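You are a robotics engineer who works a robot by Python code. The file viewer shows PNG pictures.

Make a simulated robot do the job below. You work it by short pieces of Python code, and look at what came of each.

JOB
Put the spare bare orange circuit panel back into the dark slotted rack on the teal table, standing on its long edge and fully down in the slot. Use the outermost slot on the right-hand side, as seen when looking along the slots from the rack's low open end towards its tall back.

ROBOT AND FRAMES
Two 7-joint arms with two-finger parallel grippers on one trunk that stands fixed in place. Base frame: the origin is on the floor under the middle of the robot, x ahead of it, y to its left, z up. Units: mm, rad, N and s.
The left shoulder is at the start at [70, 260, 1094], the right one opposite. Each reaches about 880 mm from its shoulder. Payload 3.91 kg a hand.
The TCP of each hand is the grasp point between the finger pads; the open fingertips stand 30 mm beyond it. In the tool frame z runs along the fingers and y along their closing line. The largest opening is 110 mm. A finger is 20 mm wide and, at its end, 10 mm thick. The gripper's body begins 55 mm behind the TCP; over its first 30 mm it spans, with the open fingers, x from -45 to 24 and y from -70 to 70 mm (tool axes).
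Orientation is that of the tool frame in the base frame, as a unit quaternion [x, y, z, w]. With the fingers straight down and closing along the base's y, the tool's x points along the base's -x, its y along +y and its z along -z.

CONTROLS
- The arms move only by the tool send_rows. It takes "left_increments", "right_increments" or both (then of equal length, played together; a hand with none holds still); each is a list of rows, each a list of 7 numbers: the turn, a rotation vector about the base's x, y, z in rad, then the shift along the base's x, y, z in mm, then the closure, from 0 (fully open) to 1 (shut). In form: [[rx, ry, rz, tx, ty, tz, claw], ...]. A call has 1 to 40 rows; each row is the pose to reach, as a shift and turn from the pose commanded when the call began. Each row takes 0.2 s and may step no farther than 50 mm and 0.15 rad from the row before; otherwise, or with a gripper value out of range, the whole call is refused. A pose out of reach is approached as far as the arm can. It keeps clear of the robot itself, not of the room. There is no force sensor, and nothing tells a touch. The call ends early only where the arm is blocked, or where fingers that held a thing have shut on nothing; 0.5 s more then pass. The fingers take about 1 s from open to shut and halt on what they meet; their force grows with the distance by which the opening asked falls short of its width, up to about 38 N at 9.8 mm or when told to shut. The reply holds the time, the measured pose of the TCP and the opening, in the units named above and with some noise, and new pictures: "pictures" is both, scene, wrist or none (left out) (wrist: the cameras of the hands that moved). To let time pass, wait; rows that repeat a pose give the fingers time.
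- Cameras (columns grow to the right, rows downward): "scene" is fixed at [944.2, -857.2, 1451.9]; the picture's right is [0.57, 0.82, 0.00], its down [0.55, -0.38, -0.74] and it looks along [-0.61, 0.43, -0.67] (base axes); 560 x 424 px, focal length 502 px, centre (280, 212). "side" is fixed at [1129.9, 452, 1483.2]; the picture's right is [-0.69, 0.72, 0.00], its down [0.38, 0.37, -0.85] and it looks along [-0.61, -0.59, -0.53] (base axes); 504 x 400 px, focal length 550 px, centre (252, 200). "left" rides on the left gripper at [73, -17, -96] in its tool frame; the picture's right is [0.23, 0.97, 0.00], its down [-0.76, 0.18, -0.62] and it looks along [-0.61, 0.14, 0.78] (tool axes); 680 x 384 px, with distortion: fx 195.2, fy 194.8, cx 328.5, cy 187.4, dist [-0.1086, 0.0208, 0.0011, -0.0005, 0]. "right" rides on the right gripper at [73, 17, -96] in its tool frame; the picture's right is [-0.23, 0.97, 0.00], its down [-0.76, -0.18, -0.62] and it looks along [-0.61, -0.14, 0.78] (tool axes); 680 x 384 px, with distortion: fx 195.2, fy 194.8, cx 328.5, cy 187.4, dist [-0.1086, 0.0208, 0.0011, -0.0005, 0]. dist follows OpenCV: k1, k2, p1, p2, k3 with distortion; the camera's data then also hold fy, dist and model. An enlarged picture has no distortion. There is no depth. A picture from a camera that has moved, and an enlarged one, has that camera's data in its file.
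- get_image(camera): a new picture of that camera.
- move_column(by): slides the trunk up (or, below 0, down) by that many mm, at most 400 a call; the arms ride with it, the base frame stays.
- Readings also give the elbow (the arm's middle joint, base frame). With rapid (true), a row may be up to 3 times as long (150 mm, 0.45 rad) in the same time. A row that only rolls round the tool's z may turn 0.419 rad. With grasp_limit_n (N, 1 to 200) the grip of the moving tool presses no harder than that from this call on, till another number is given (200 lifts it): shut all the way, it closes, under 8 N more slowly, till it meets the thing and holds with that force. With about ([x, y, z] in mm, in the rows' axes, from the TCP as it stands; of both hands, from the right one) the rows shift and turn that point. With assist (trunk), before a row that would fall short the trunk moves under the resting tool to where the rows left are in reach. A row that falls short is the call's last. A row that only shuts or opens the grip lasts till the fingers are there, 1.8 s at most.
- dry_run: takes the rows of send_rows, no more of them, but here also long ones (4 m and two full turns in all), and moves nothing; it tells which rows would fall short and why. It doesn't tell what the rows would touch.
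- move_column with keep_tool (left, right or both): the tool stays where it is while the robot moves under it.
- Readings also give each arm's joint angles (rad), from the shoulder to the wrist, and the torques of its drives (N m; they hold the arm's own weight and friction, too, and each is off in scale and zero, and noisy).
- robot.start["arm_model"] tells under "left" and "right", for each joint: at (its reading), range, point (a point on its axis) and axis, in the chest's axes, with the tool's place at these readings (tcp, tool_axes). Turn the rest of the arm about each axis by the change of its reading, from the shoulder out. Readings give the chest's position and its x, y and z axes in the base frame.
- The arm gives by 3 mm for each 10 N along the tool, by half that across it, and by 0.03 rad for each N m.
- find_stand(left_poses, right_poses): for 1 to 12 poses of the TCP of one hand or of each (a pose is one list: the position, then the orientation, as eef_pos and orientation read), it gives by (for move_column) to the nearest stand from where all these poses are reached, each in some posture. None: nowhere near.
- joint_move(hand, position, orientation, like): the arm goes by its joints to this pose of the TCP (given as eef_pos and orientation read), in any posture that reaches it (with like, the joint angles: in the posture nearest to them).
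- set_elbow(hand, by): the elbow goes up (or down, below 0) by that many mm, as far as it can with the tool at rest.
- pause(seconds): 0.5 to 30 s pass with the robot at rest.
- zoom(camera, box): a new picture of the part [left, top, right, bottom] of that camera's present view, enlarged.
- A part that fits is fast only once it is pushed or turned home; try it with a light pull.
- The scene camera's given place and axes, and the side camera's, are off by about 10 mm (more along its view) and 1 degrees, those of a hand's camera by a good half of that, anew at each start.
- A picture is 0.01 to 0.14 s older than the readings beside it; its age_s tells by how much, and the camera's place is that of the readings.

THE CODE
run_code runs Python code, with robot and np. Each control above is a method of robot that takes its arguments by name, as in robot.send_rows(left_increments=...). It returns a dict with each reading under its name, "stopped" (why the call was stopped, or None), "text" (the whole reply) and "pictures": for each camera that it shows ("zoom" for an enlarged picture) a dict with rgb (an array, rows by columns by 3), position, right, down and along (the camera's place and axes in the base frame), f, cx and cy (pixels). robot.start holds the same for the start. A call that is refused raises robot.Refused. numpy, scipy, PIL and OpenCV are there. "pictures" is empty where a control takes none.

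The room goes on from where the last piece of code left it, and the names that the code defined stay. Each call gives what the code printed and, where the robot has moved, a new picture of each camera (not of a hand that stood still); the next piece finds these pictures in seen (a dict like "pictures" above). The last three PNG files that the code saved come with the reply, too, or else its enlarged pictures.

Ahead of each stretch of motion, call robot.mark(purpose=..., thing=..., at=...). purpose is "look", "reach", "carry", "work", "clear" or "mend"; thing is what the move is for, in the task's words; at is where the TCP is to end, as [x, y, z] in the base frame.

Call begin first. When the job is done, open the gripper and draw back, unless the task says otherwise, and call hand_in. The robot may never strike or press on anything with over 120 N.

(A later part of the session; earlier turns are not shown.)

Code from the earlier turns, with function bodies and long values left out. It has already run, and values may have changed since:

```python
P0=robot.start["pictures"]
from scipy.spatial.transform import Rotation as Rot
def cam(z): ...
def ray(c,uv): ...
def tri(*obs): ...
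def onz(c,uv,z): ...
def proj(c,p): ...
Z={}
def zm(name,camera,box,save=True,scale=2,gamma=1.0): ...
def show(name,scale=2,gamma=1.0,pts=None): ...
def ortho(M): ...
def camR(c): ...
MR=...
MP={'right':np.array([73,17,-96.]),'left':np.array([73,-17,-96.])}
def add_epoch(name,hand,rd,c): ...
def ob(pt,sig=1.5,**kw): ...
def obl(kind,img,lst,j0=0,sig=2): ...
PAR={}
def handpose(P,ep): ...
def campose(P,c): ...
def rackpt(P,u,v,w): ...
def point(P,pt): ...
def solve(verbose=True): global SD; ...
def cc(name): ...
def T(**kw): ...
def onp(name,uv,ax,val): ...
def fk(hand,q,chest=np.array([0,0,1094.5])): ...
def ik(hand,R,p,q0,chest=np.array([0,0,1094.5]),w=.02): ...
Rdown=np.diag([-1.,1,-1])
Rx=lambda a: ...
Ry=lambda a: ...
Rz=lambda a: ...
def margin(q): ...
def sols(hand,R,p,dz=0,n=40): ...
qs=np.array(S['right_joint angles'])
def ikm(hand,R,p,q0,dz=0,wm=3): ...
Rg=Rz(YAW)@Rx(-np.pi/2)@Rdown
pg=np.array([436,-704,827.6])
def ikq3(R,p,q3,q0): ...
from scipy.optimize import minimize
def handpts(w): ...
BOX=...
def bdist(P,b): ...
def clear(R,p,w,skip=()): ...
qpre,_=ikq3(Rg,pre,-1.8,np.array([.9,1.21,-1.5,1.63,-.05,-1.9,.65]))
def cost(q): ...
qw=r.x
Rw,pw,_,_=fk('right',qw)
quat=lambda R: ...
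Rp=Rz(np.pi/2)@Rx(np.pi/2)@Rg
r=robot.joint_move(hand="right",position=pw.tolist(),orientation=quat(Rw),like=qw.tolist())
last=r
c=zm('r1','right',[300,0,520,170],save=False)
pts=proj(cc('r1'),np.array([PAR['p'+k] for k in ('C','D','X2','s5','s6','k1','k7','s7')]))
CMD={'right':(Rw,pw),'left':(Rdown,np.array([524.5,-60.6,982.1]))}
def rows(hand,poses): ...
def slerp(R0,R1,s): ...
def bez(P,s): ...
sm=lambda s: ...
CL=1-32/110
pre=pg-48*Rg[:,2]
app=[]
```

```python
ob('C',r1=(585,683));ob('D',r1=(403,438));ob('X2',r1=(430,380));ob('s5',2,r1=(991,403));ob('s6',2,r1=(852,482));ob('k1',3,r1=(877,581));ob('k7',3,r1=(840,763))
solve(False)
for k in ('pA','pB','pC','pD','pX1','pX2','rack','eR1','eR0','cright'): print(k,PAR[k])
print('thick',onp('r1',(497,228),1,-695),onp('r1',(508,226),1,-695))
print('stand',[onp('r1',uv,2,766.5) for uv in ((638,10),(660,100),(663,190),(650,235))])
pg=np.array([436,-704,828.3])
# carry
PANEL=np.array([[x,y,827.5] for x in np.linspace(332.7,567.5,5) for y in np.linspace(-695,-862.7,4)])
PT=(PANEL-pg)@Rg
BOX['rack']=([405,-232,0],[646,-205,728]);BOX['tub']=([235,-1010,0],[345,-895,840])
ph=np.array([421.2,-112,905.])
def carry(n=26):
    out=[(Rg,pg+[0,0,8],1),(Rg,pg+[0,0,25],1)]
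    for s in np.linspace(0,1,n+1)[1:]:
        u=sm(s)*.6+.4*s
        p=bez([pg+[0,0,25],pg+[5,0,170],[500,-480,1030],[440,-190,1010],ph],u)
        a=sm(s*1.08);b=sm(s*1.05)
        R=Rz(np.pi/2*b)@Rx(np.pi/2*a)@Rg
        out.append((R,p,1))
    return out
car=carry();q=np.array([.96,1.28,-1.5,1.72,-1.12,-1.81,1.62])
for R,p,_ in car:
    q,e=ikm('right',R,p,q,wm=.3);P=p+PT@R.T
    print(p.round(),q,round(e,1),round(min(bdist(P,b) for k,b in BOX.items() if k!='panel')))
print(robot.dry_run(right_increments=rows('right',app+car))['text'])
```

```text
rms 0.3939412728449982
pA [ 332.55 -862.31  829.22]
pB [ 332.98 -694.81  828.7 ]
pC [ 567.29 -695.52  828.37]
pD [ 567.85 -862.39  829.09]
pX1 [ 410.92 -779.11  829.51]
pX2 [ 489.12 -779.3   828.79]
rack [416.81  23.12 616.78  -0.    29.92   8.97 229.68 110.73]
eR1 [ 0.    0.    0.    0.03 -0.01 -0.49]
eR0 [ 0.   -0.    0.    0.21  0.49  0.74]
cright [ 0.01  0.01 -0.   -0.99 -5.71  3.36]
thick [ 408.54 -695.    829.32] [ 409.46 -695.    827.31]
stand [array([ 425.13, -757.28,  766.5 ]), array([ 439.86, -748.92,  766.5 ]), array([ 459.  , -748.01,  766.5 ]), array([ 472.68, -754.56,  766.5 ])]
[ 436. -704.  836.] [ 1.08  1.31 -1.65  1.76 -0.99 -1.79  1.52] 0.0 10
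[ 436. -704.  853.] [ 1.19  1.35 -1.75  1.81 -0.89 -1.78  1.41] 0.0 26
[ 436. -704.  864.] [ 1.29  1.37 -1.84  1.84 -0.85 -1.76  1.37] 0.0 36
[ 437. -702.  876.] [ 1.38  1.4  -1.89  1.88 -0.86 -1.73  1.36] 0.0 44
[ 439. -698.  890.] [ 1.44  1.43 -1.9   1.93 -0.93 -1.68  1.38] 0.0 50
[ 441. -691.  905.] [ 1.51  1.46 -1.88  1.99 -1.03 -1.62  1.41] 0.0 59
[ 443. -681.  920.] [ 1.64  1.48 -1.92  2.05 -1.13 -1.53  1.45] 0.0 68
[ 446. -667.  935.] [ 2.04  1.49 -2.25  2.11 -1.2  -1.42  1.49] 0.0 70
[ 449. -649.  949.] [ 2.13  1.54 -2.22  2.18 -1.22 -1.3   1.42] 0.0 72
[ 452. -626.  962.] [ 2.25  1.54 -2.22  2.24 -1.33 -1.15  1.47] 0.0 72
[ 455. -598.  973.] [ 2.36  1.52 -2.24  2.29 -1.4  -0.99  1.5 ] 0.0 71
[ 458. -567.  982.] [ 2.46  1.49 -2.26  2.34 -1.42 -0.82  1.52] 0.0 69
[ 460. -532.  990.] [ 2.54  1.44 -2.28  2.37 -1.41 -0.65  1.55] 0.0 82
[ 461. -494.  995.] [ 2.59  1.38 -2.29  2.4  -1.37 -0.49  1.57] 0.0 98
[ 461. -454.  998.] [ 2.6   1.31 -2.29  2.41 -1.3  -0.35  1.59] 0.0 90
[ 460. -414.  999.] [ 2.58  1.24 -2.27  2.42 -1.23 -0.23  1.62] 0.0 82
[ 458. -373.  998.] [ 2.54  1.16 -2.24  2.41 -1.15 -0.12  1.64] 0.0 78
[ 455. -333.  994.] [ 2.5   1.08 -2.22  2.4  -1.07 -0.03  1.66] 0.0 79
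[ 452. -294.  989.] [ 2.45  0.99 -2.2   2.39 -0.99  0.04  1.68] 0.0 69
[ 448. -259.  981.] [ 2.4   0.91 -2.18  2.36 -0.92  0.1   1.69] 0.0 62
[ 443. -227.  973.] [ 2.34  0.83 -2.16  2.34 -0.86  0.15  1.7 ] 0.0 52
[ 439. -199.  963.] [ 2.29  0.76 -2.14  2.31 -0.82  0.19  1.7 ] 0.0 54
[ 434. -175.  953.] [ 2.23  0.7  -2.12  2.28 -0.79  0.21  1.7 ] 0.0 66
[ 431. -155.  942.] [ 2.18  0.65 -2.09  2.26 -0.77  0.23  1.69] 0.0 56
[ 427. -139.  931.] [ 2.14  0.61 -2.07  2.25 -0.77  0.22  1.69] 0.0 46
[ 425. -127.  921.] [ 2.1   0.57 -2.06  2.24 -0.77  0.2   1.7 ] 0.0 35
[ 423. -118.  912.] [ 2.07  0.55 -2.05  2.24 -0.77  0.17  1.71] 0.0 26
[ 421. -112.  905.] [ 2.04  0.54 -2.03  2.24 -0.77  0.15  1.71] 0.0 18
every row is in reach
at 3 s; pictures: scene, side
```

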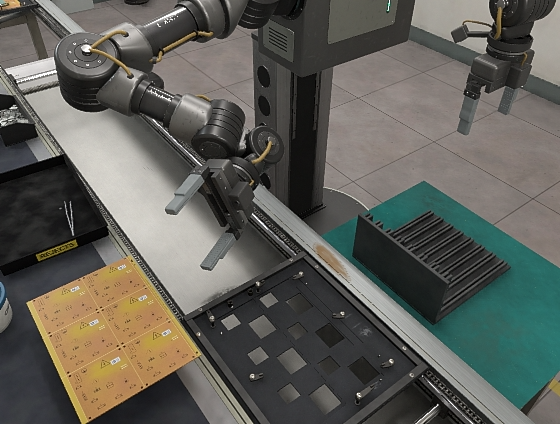

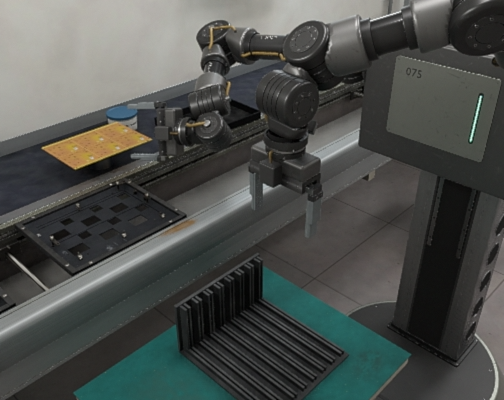

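```python
pre=pg-48*Rg[:,2]
app=[]
for s in np.linspace(0,1,9)[1:]:
    p=bez([pw,pw+[-8,-30,-45],pg-64*Rg[:,2]+[0,0,3],pre],s)
    app.append((slerp(Rw,Rg,sm(s*1.05)),p,CL*min(1,s*1.8)))
for s in (.3,.6,.85,1): app.append((Rg,pre+(pg-pre)*s,CL))
def go(right=None,left=None,**kw):
    global last
    a={}
    if right: a['right_increments']=rows('right',right)
    if left: a['left_increments']=rows('left',left)
    last=robot.send_rows(**a,**kw)
    if right: CMD['right']=right[-1][:2]
    if left: CMD['left']=left[-1][:2]
    print(last['text']);print('STOPPED',last['stopped']);return last
robot.mark(purpose="reach",thing="spare bare orange circuit panel",at=pg.tolist())
go(right=app);print(pg,quat(Rg))
c=zm('r2','right',[200,20,460,260],gamma=.7)
c=zm('si2','side',[70,105,200,200],gamma=.7)
c=zm('sc2','scene',[110,200,260,340],gamma=.7)
```

```text
clock: 6.2
left_eef_pos: [524.6, -60.7, 982.0]
left_orientation: [0.0, 1.0, 0.0, 0.0]
left_gripper_width: 109.8
left_joint angles: [2.262, -0.269, -2.229, 1.353, -0.836, 0.82, -3.004]
left_joint torques: [19.94, 7.96, 3.94, -4.72, -0.01, -0.01, -0.13]
left_elbow: [355.6, 138.0, 1308.2]
right_eef_pos: [436.3, -705.4, 829.2]
right_orientation: [-0.134, 0.695, -0.694, 0.136]
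right_gripper_width: 31.6
right_joint angles: [1.108, 1.299, -1.709, 1.744, -0.967, -1.785, 1.532]
right_joint torques: [11.34, 7.8, 4.57, 1.3, 0.11, -0.78, 0.01]
right_elbow: [184.7, -614.1, 1031.8]
right joints allow a turn about the tool's z of: [1.92, -1.222]
trunk travel left (down, up): [-604.0, 336.0]
chest position: [1.2, 0.4, 1094.2]
chest axes: [[1.0, 0.0, -0.0002], [0.0, 1.0, 0.0003], [0.0002, -0.0003, 1.0]]
STOPPED None
[ 436.  -704.   828.3] [-0.13492233454214744, 0.6941152380128943, -0.6941152380128942, 0.13492233454214742]
at 6 s; pictures: scene, right, side, r2.png, si2.png, sc2.png
```

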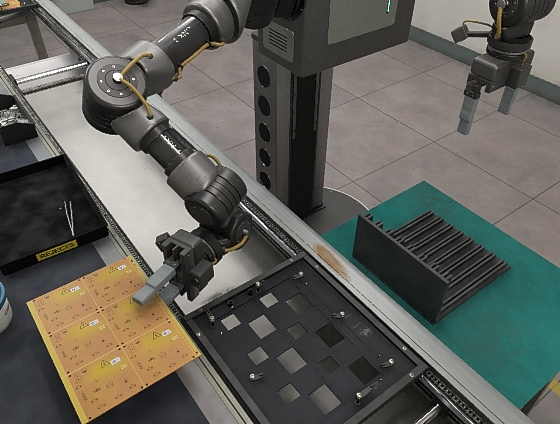

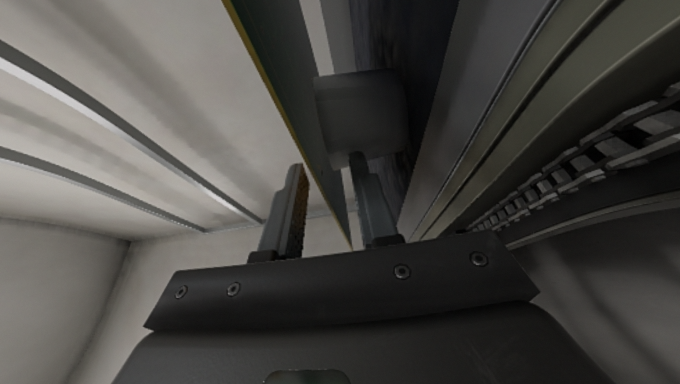

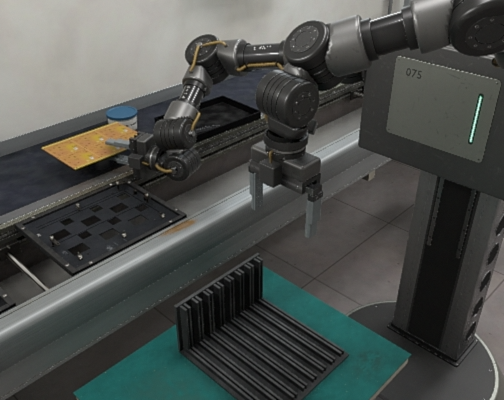

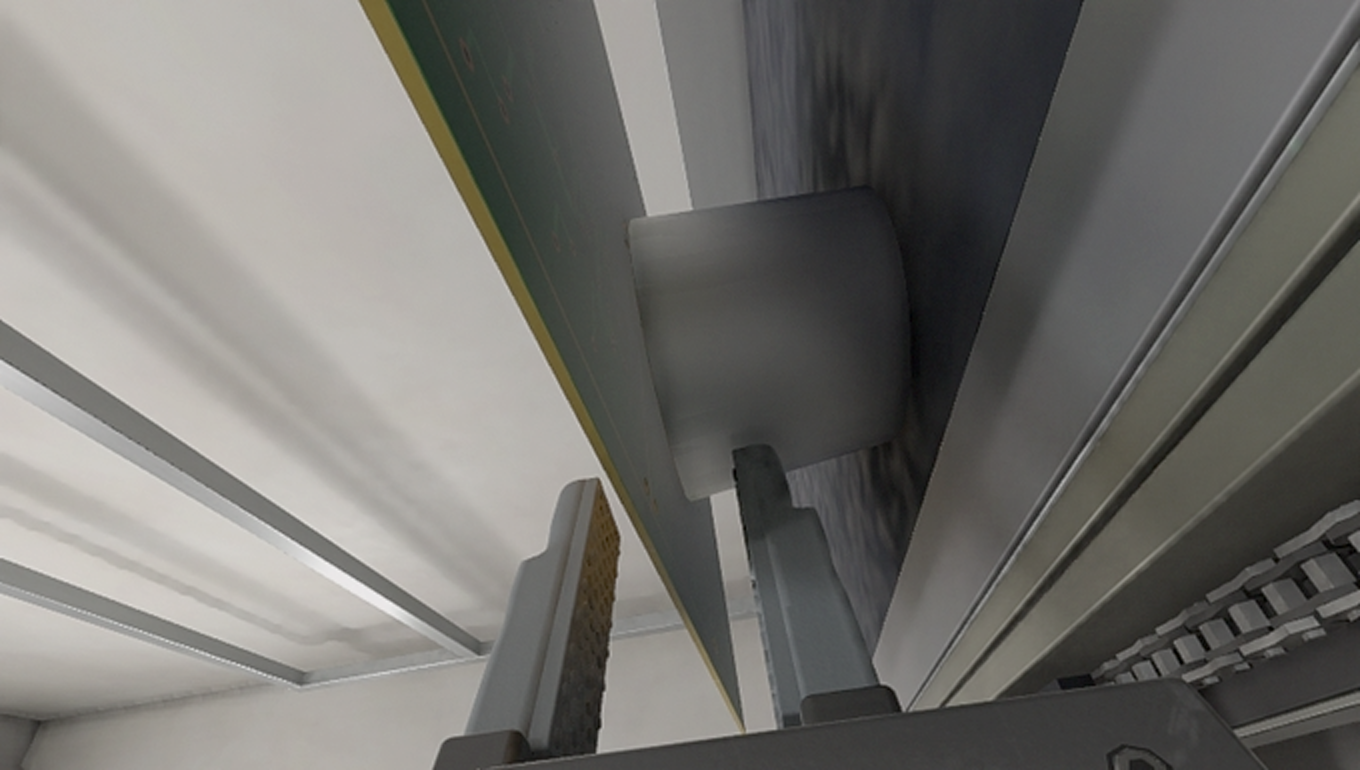

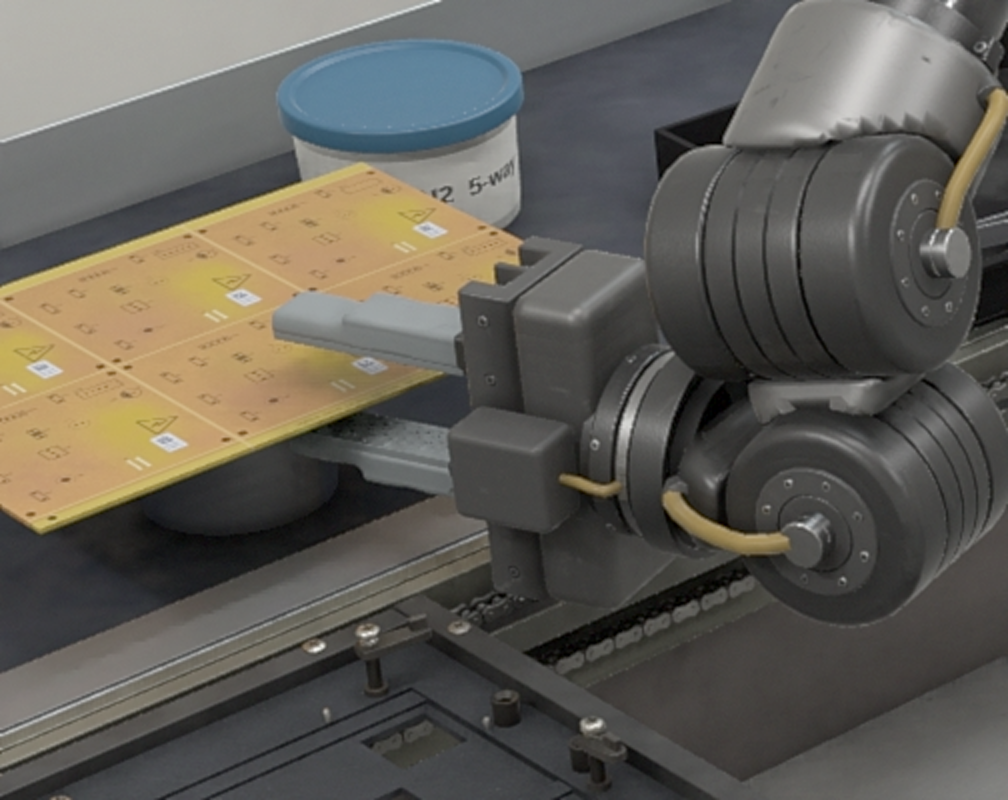

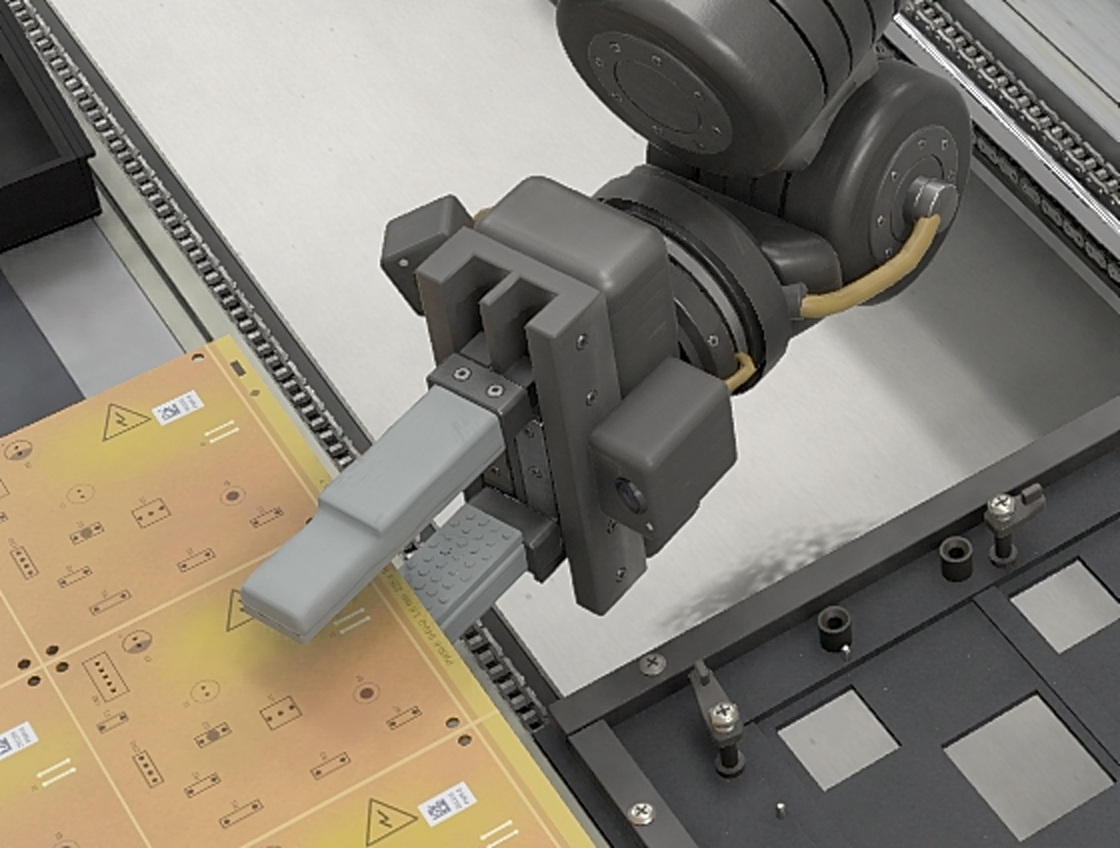

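```python
Z['r2']['ep']='R2';add_epoch('R2','right',last,Z['r2'])
h=15.8
ob(('F','R2',1,-1,h),2.5,r2=(599,477),sc2=(243,611));ob(('F','R2',-1,-1,h),2.5,r2=(620,540),sc2=(303,644),si2=(274,338));ob(('F','R2',1,1,h),2.5,r2=(733,450))
ob(('G','R2',-1,-1,1),sc2=(583,341),si2=(483,321));ob(('G','R2',-1,-1,0),sc2=(592,397),si2=(490,380));ob(('G','R2',-1,1,1),sc2=(621,575),si2=(514,573))
ob('s5',sc2=(653,663),si2=(459,627));ob('s6',sc2=(642,812),si2=(314,646));ob('C',si2=(42,529));ob('B',sc2=(229,335))
solve(False)
R2,p2=handpose(PAR,'R2');print(p2,Rot.from_matrix(R2@Rg.T).as_rotvec()*1000)
for uv in ((360,0),(387,0),(508,290),(524,290),(604,473),(614,473),(735,720),(740,720)):
    P=onp('r2',uv,1,-695.1);print(P,(P-p2)@R2)
for k in ('pA','pB','pC','pD','pX1','pX2'): print(k,PAR[k],(PAR[k]-p2)@R2)
print(PAR['rack'],PAR['fin'])
```

```text
rms 0.3947840361566002
[ 436.83 -704.87  828.94] [ 0.21 -2.    0.06]
[ 341.62 -695.1   828.63] [ 84.62   0.12 -44.74]
[ 341.97 -695.1   827.14] [ 84.3    1.61 -44.6 ]
[ 360.95 -695.1   828.88] [ 66.7   -0.09 -37.49]
[ 361.31 -695.1   827.55] [ 66.36   1.24 -37.36]
[ 388.09 -695.1   828.9 ] [ 41.53  -0.06 -27.32]
[ 388.5  -695.1   827.68] [ 41.15   1.17 -27.17]
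[ 536.89 -695.1   828.55] [-96.43   0.6   28.43]
[ 537.97 -695.1   826.86] [-97.43   2.28  28.83]
pA [ 332.36 -863.42  829.19] [156.27  -0.5  107.86]
pB [ 332.71 -695.75  828.61] [ 93.12   0.13 -47.47]
pC [ 567.37 -696.2   828.3 ] [-124.28    0.9    40.86]
pD [ 568.02 -863.4   829.08] [-62.23   0.08 196.13]
pX1 [ 410.84 -780.06  829.46] [52.27 -0.59 59.98]
pX2 [ 489.2  -780.23  828.75] [-20.32   0.28  89.49]
[416.5   23.4  616.36  -0.    29.97   8.99 230.03 110.91] [ 9.75 29.61  1.02]
at 6 s; pictures: none, as the robot has not moved
```

```python
for k in 'ABCD': PAR['p'+k]
PC={k:(PAR['p'+k]-p2)@R2 for k in ('A','B','C','D','X1','X2')}
Rl=Rz(.3)@Rx(-.25)@Ry(.35)@Rdown
pl=np.array([0,190,960.]);pl[0]=424-(Rl@(MP['left']+MR['left']@PAR['cleft'][3:]))[0];print(pl)
cl=dict(P0['left']);Rc=Rl@MR['left'];cl.update(position=pl+Rl@MP['left'],right=Rc[:,0],down=Rc[:,1],along=Rc[:,2])
print(cl['position'],proj(cl,np.array([[421,23,616],[421,-206,616],[421,-206,727],[421,14,740],[421,14,905],[421,14,770.]])))
print(ikm('left',Rl,pl,np.array(last['left_joint angles']),wm=.3))
ph=np.array([420.9,-117,899.])
car=carry(24)
pl0=CMD['left'][1]
lef=[(slerp(Rdown,Rl,sm((i+1)/14)),pl0+(pl-pl0)*sm((i+1)/14),0) for i in range(len(car))]
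rr=np.array(rows('right',car));print(np.linalg.norm(np.diff(rr[:,3:6],axis=0),axis=1).round(),np.array([Rot.from_matrix(a[0]@b[0].T).magnitude() for a,b in zip(car[1:],car)]))
print([round(min(bdist(p+PT@R.T,b) for k,b in BOX.items() if k!='panel')) for R,p,_ in car])
print(robot.dry_run(right_increments=rows('right',car),left_increments=rows('left',lef))['text'])
```

```text
[462.87 190.   960.  ]
[ 425.25  190.96 1075.84] [[299.77  94.06]
 [220.97  51.4 ]
 [182.51  30.55]
 [273.17  78.52]
 [197.35  35.64]
 [264.91  73.74]]
(array([ 2.26,  0.54, -2.32,  1.92, -0.72,  0.76, -3.  ]), np.float64(0.00016210590900381827))
[17. 11. 14. 16. 18. 21. 24. 27. 31. 35. 38. 41. 43. 44. 44. 43. 41. 38. 34. 30. 26. 22. 18. 14. 11.] [0.   0.01 0.04 0.06 0.08 0.09 0.11 0.12 0.13 0.14 0.14 0.15 0.15 0.15 0.14 0.14 0.13 0.12 0.1  0.09 0.07 0.05 0.03 0.01 0.  ]
[10, 26, 37, 45, 52, 62, 68, 71, 72, 72, 69, 78, 98, 90, 81, 79, 76, 67, 56, 48, 58, 55, 45, 32, 21, 12]
every row is in reach
at 6 s; pictures: scene, side
```

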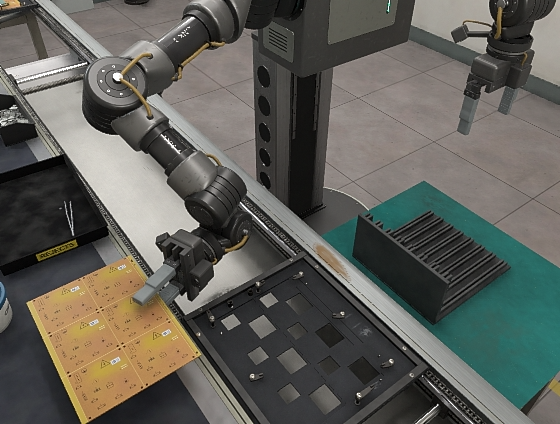

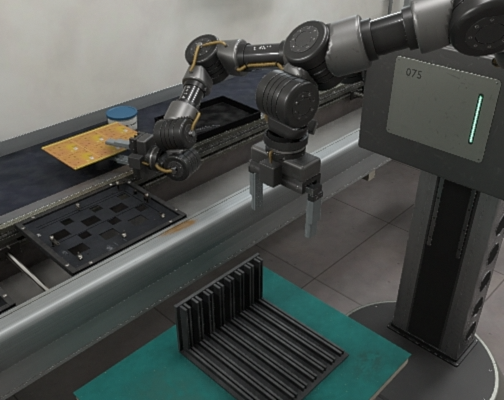

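```python
robot.mark(purpose="reach",thing="spare bare orange circuit panel",at=pg.tolist())
go(right=[(Rg,pg,1)])
c=zm('r3','right',[200,20,460,260],gamma=.7)
c=zm('si3','side',[36,105,158,185],save=False);show('si3',2,.8,proj(cc('si3'),np.array([PAR['p'+k] for k in 'ABCD'])))
```

```text
clock: 7.0
left_eef_pos: [524.7, -60.7, 982.0]
left_orientation: [0.0, 1.0, 0.0, 0.0]
left_gripper_width: 109.8
left_joint angles: [2.262, -0.269, -2.229, 1.353, -0.836, 0.82, -3.004]
left_joint torques: [20.18, 8.32, 4.09, -4.83, -0.02, -0.04, -0.16]
left_elbow: [355.6, 138.0, 1308.2]
right_eef_pos: [436.5, -705.9, 829.2]
right_orientation: [-0.134, 0.695, -0.693, 0.135]
right_gripper_width: 0.6
right_joint angles: [1.105, 1.299, -1.707, 1.747, -0.963, -1.787, 1.531]
right_joint torques: [11.97, 7.87, 4.05, 1.13, 0.04, -0.92, 0.01]
right_elbow: [187.9, -615.9, 1035.2]
right joints allow a turn about the tool's z of: [1.92, -1.222]
trunk travel left (down, up): [-604.0, 336.0]
chest position: [1.2, 0.4, 1094.2]
chest axes: [[1.0, 0.0, -0.0002], [0.0, 1.0, 0.0003], [0.0002, -0.0003, 1.0]]
STOPPED None
at 7 s; pictures: scene, right, side, r3.png, si3.png
```

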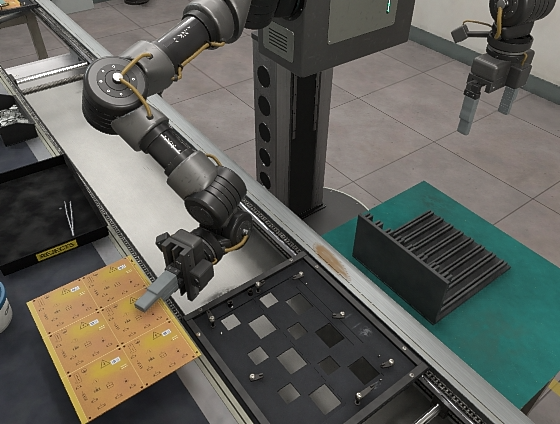

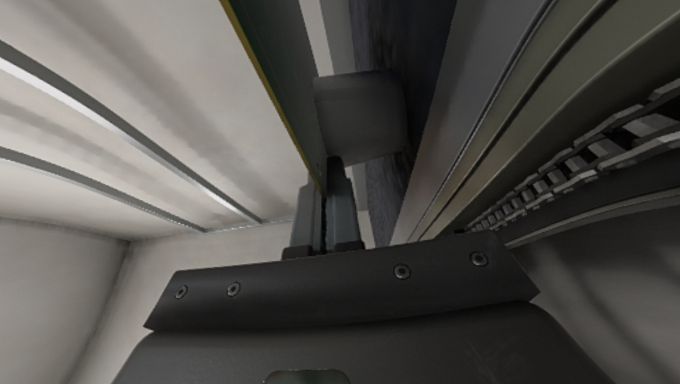

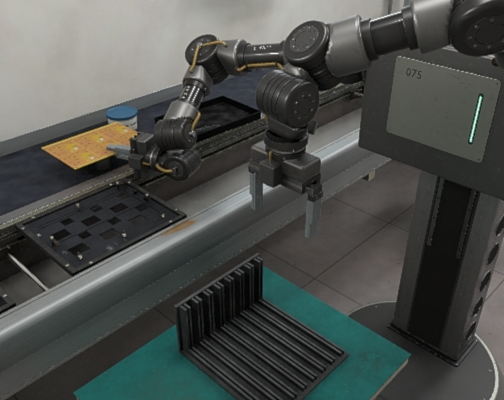

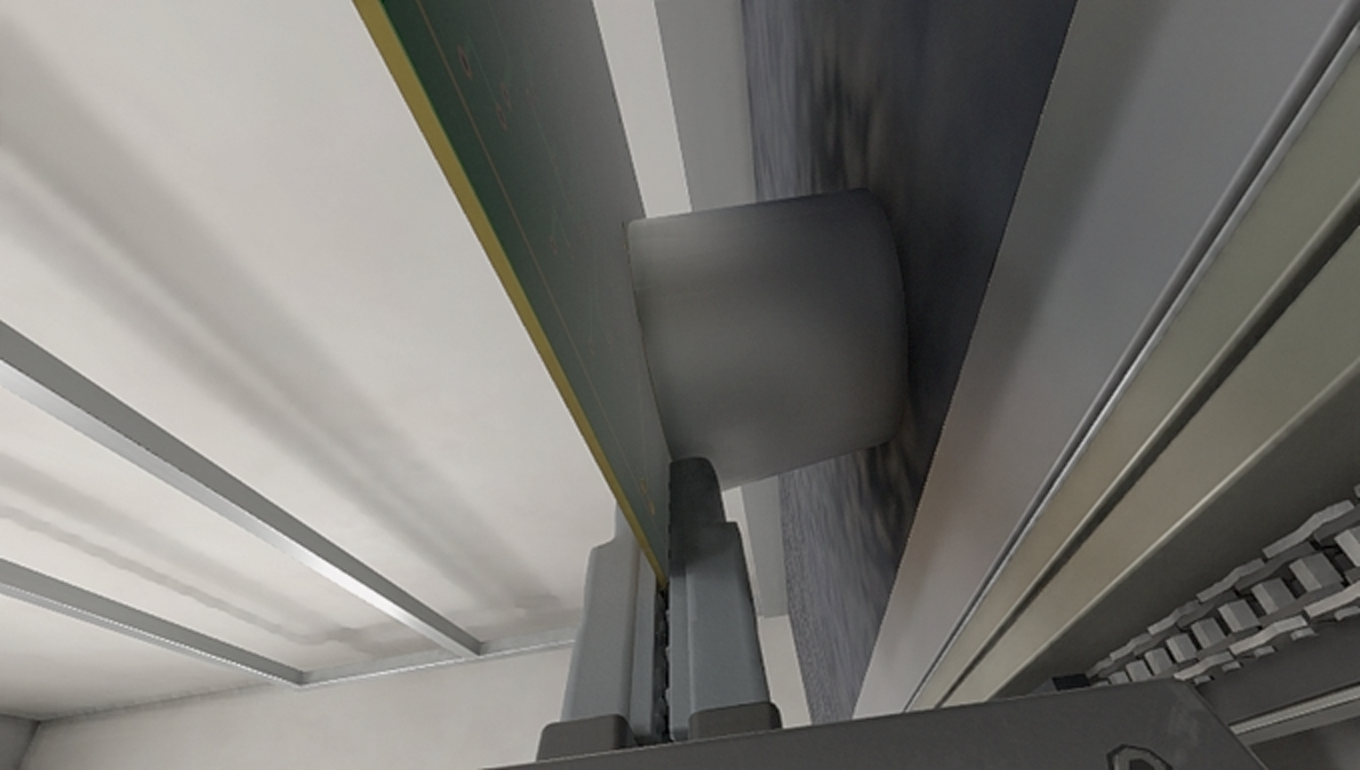

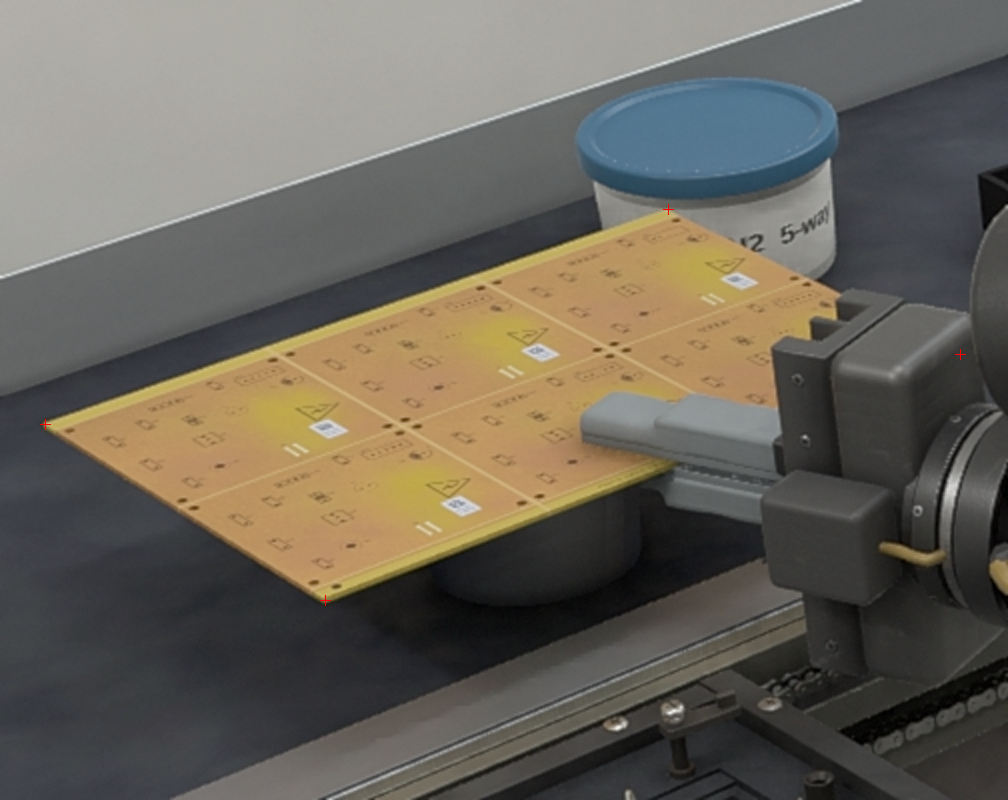

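```python
ph=np.array([420.9,-117,901.])
car=carry(28)
lef=[(slerp(Rdown,Rl,sm((i+1)/14)),pl0+(pl-pl0)*sm((i+1)/14),0) for i in range(len(car))]
d=robot.dry_run(right_increments=rows('right',car),left_increments=rows('left',lef))['text'];print(d)
if 'every row is in reach' in d:
    robot.mark(purpose="carry",thing="spare bare orange circuit panel",at=[420.9,-117,762.5])
    go(right=car,left=lef);print(ph,quat(car[-1][0]))
```

```text
every row is in reach
clock: 13.6
left_eef_pos: [463.1, 192.0, 960.1]
left_orientation: [-0.123, 0.97, -0.146, -0.152]
left_gripper_width: 109.8
left_joint angles: [2.248, 0.55, -2.295, 1.916, -0.752, 0.759, -3.012]
left_joint torques: [19.16, -2.59, 7.15, -2.47, 0.57, 0.28, -0.16]
left_elbow: [343.3, 441.2, 1290.4]
right_eef_pos: [420.9, -115.4, 902.0]
right_orientation: [-0.693, 0.695, 0.136, 0.134]
right_gripper_width: 0.6
right_joint angles: [1.95, 0.576, -1.904, 2.243, -0.895, 0.134, 1.703]
right_joint torques: [18.02, -1.05, 5.7, -0.48, 0.9, 0.03, -0.07]
right_elbow: [382.9, -440.5, 1208.0]
left joints allow a turn about the tool's z of: [0.0, -6.109]
right joints allow a turn about the tool's z of: [1.222, -4.712]
trunk travel left (down, up): [-604.0, 336.0]
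chest position: [0.5, -0.4, 1095.1]
chest axes: [[1.0, 0.0, -0.0004], [0.0, 1.0, -0.0002], [0.0004, 0.0002, 1.0]]
STOPPED None
[ 420.9 -117.   901. ] [-0.6941152380128942, 0.6941152380128943, 0.13492233454214742, 0.13492233454214744]
at 14 s; pictures: scene, right, left, side
```

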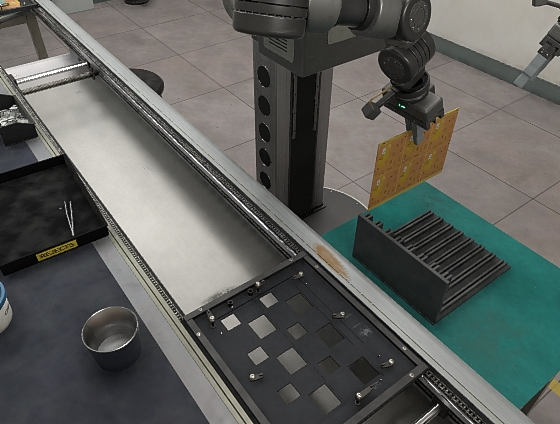

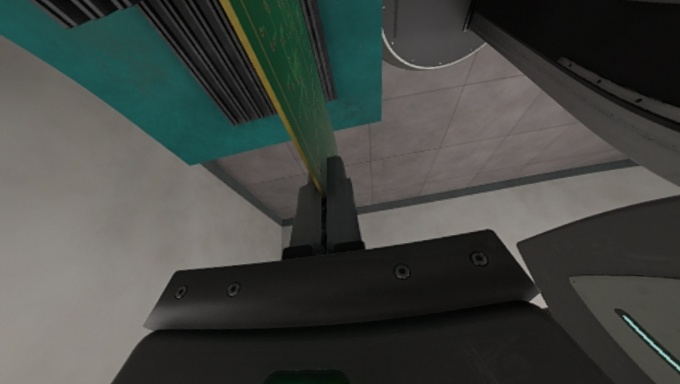

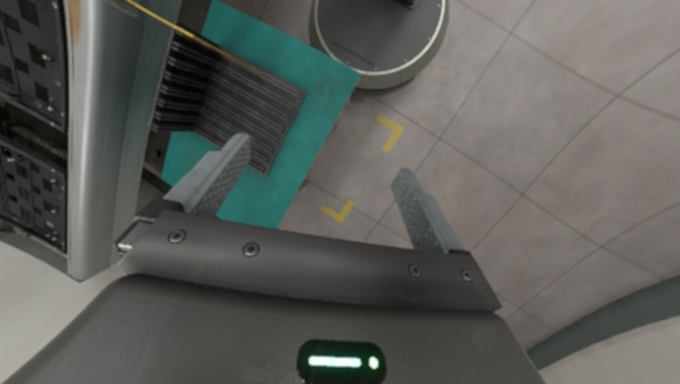

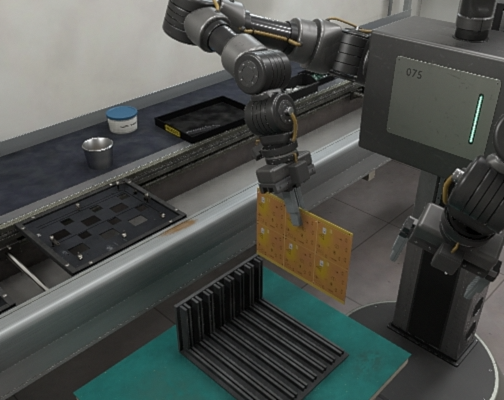

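```python
rd4=last
zm('sc4','scene',[345,100,475,225],gamma=.7)
zm('si4','side',[240,175,365,310],gamma=.7)
zm('r4','right',[270,0,380,150],gamma=.6)['ep']='R4'
zm('sc4b','scene',[345,180,440,240],gamma=.6)
zm('si4b','side',[225,225,305,290],gamma=.6)
zm('l4','left',[120,0,320,110],gamma=.6)['ep']='L4'
zm('l4b','left',[150,5,230,60],gamma=.6)['ep']='L4'
add_epoch('R4','right',rd4,Z['r4']);add_epoch('L4','left',rd4,Z['l4'])
```

```text
at 14 s; pictures: si4b.png, l4.png, l4b.png
```

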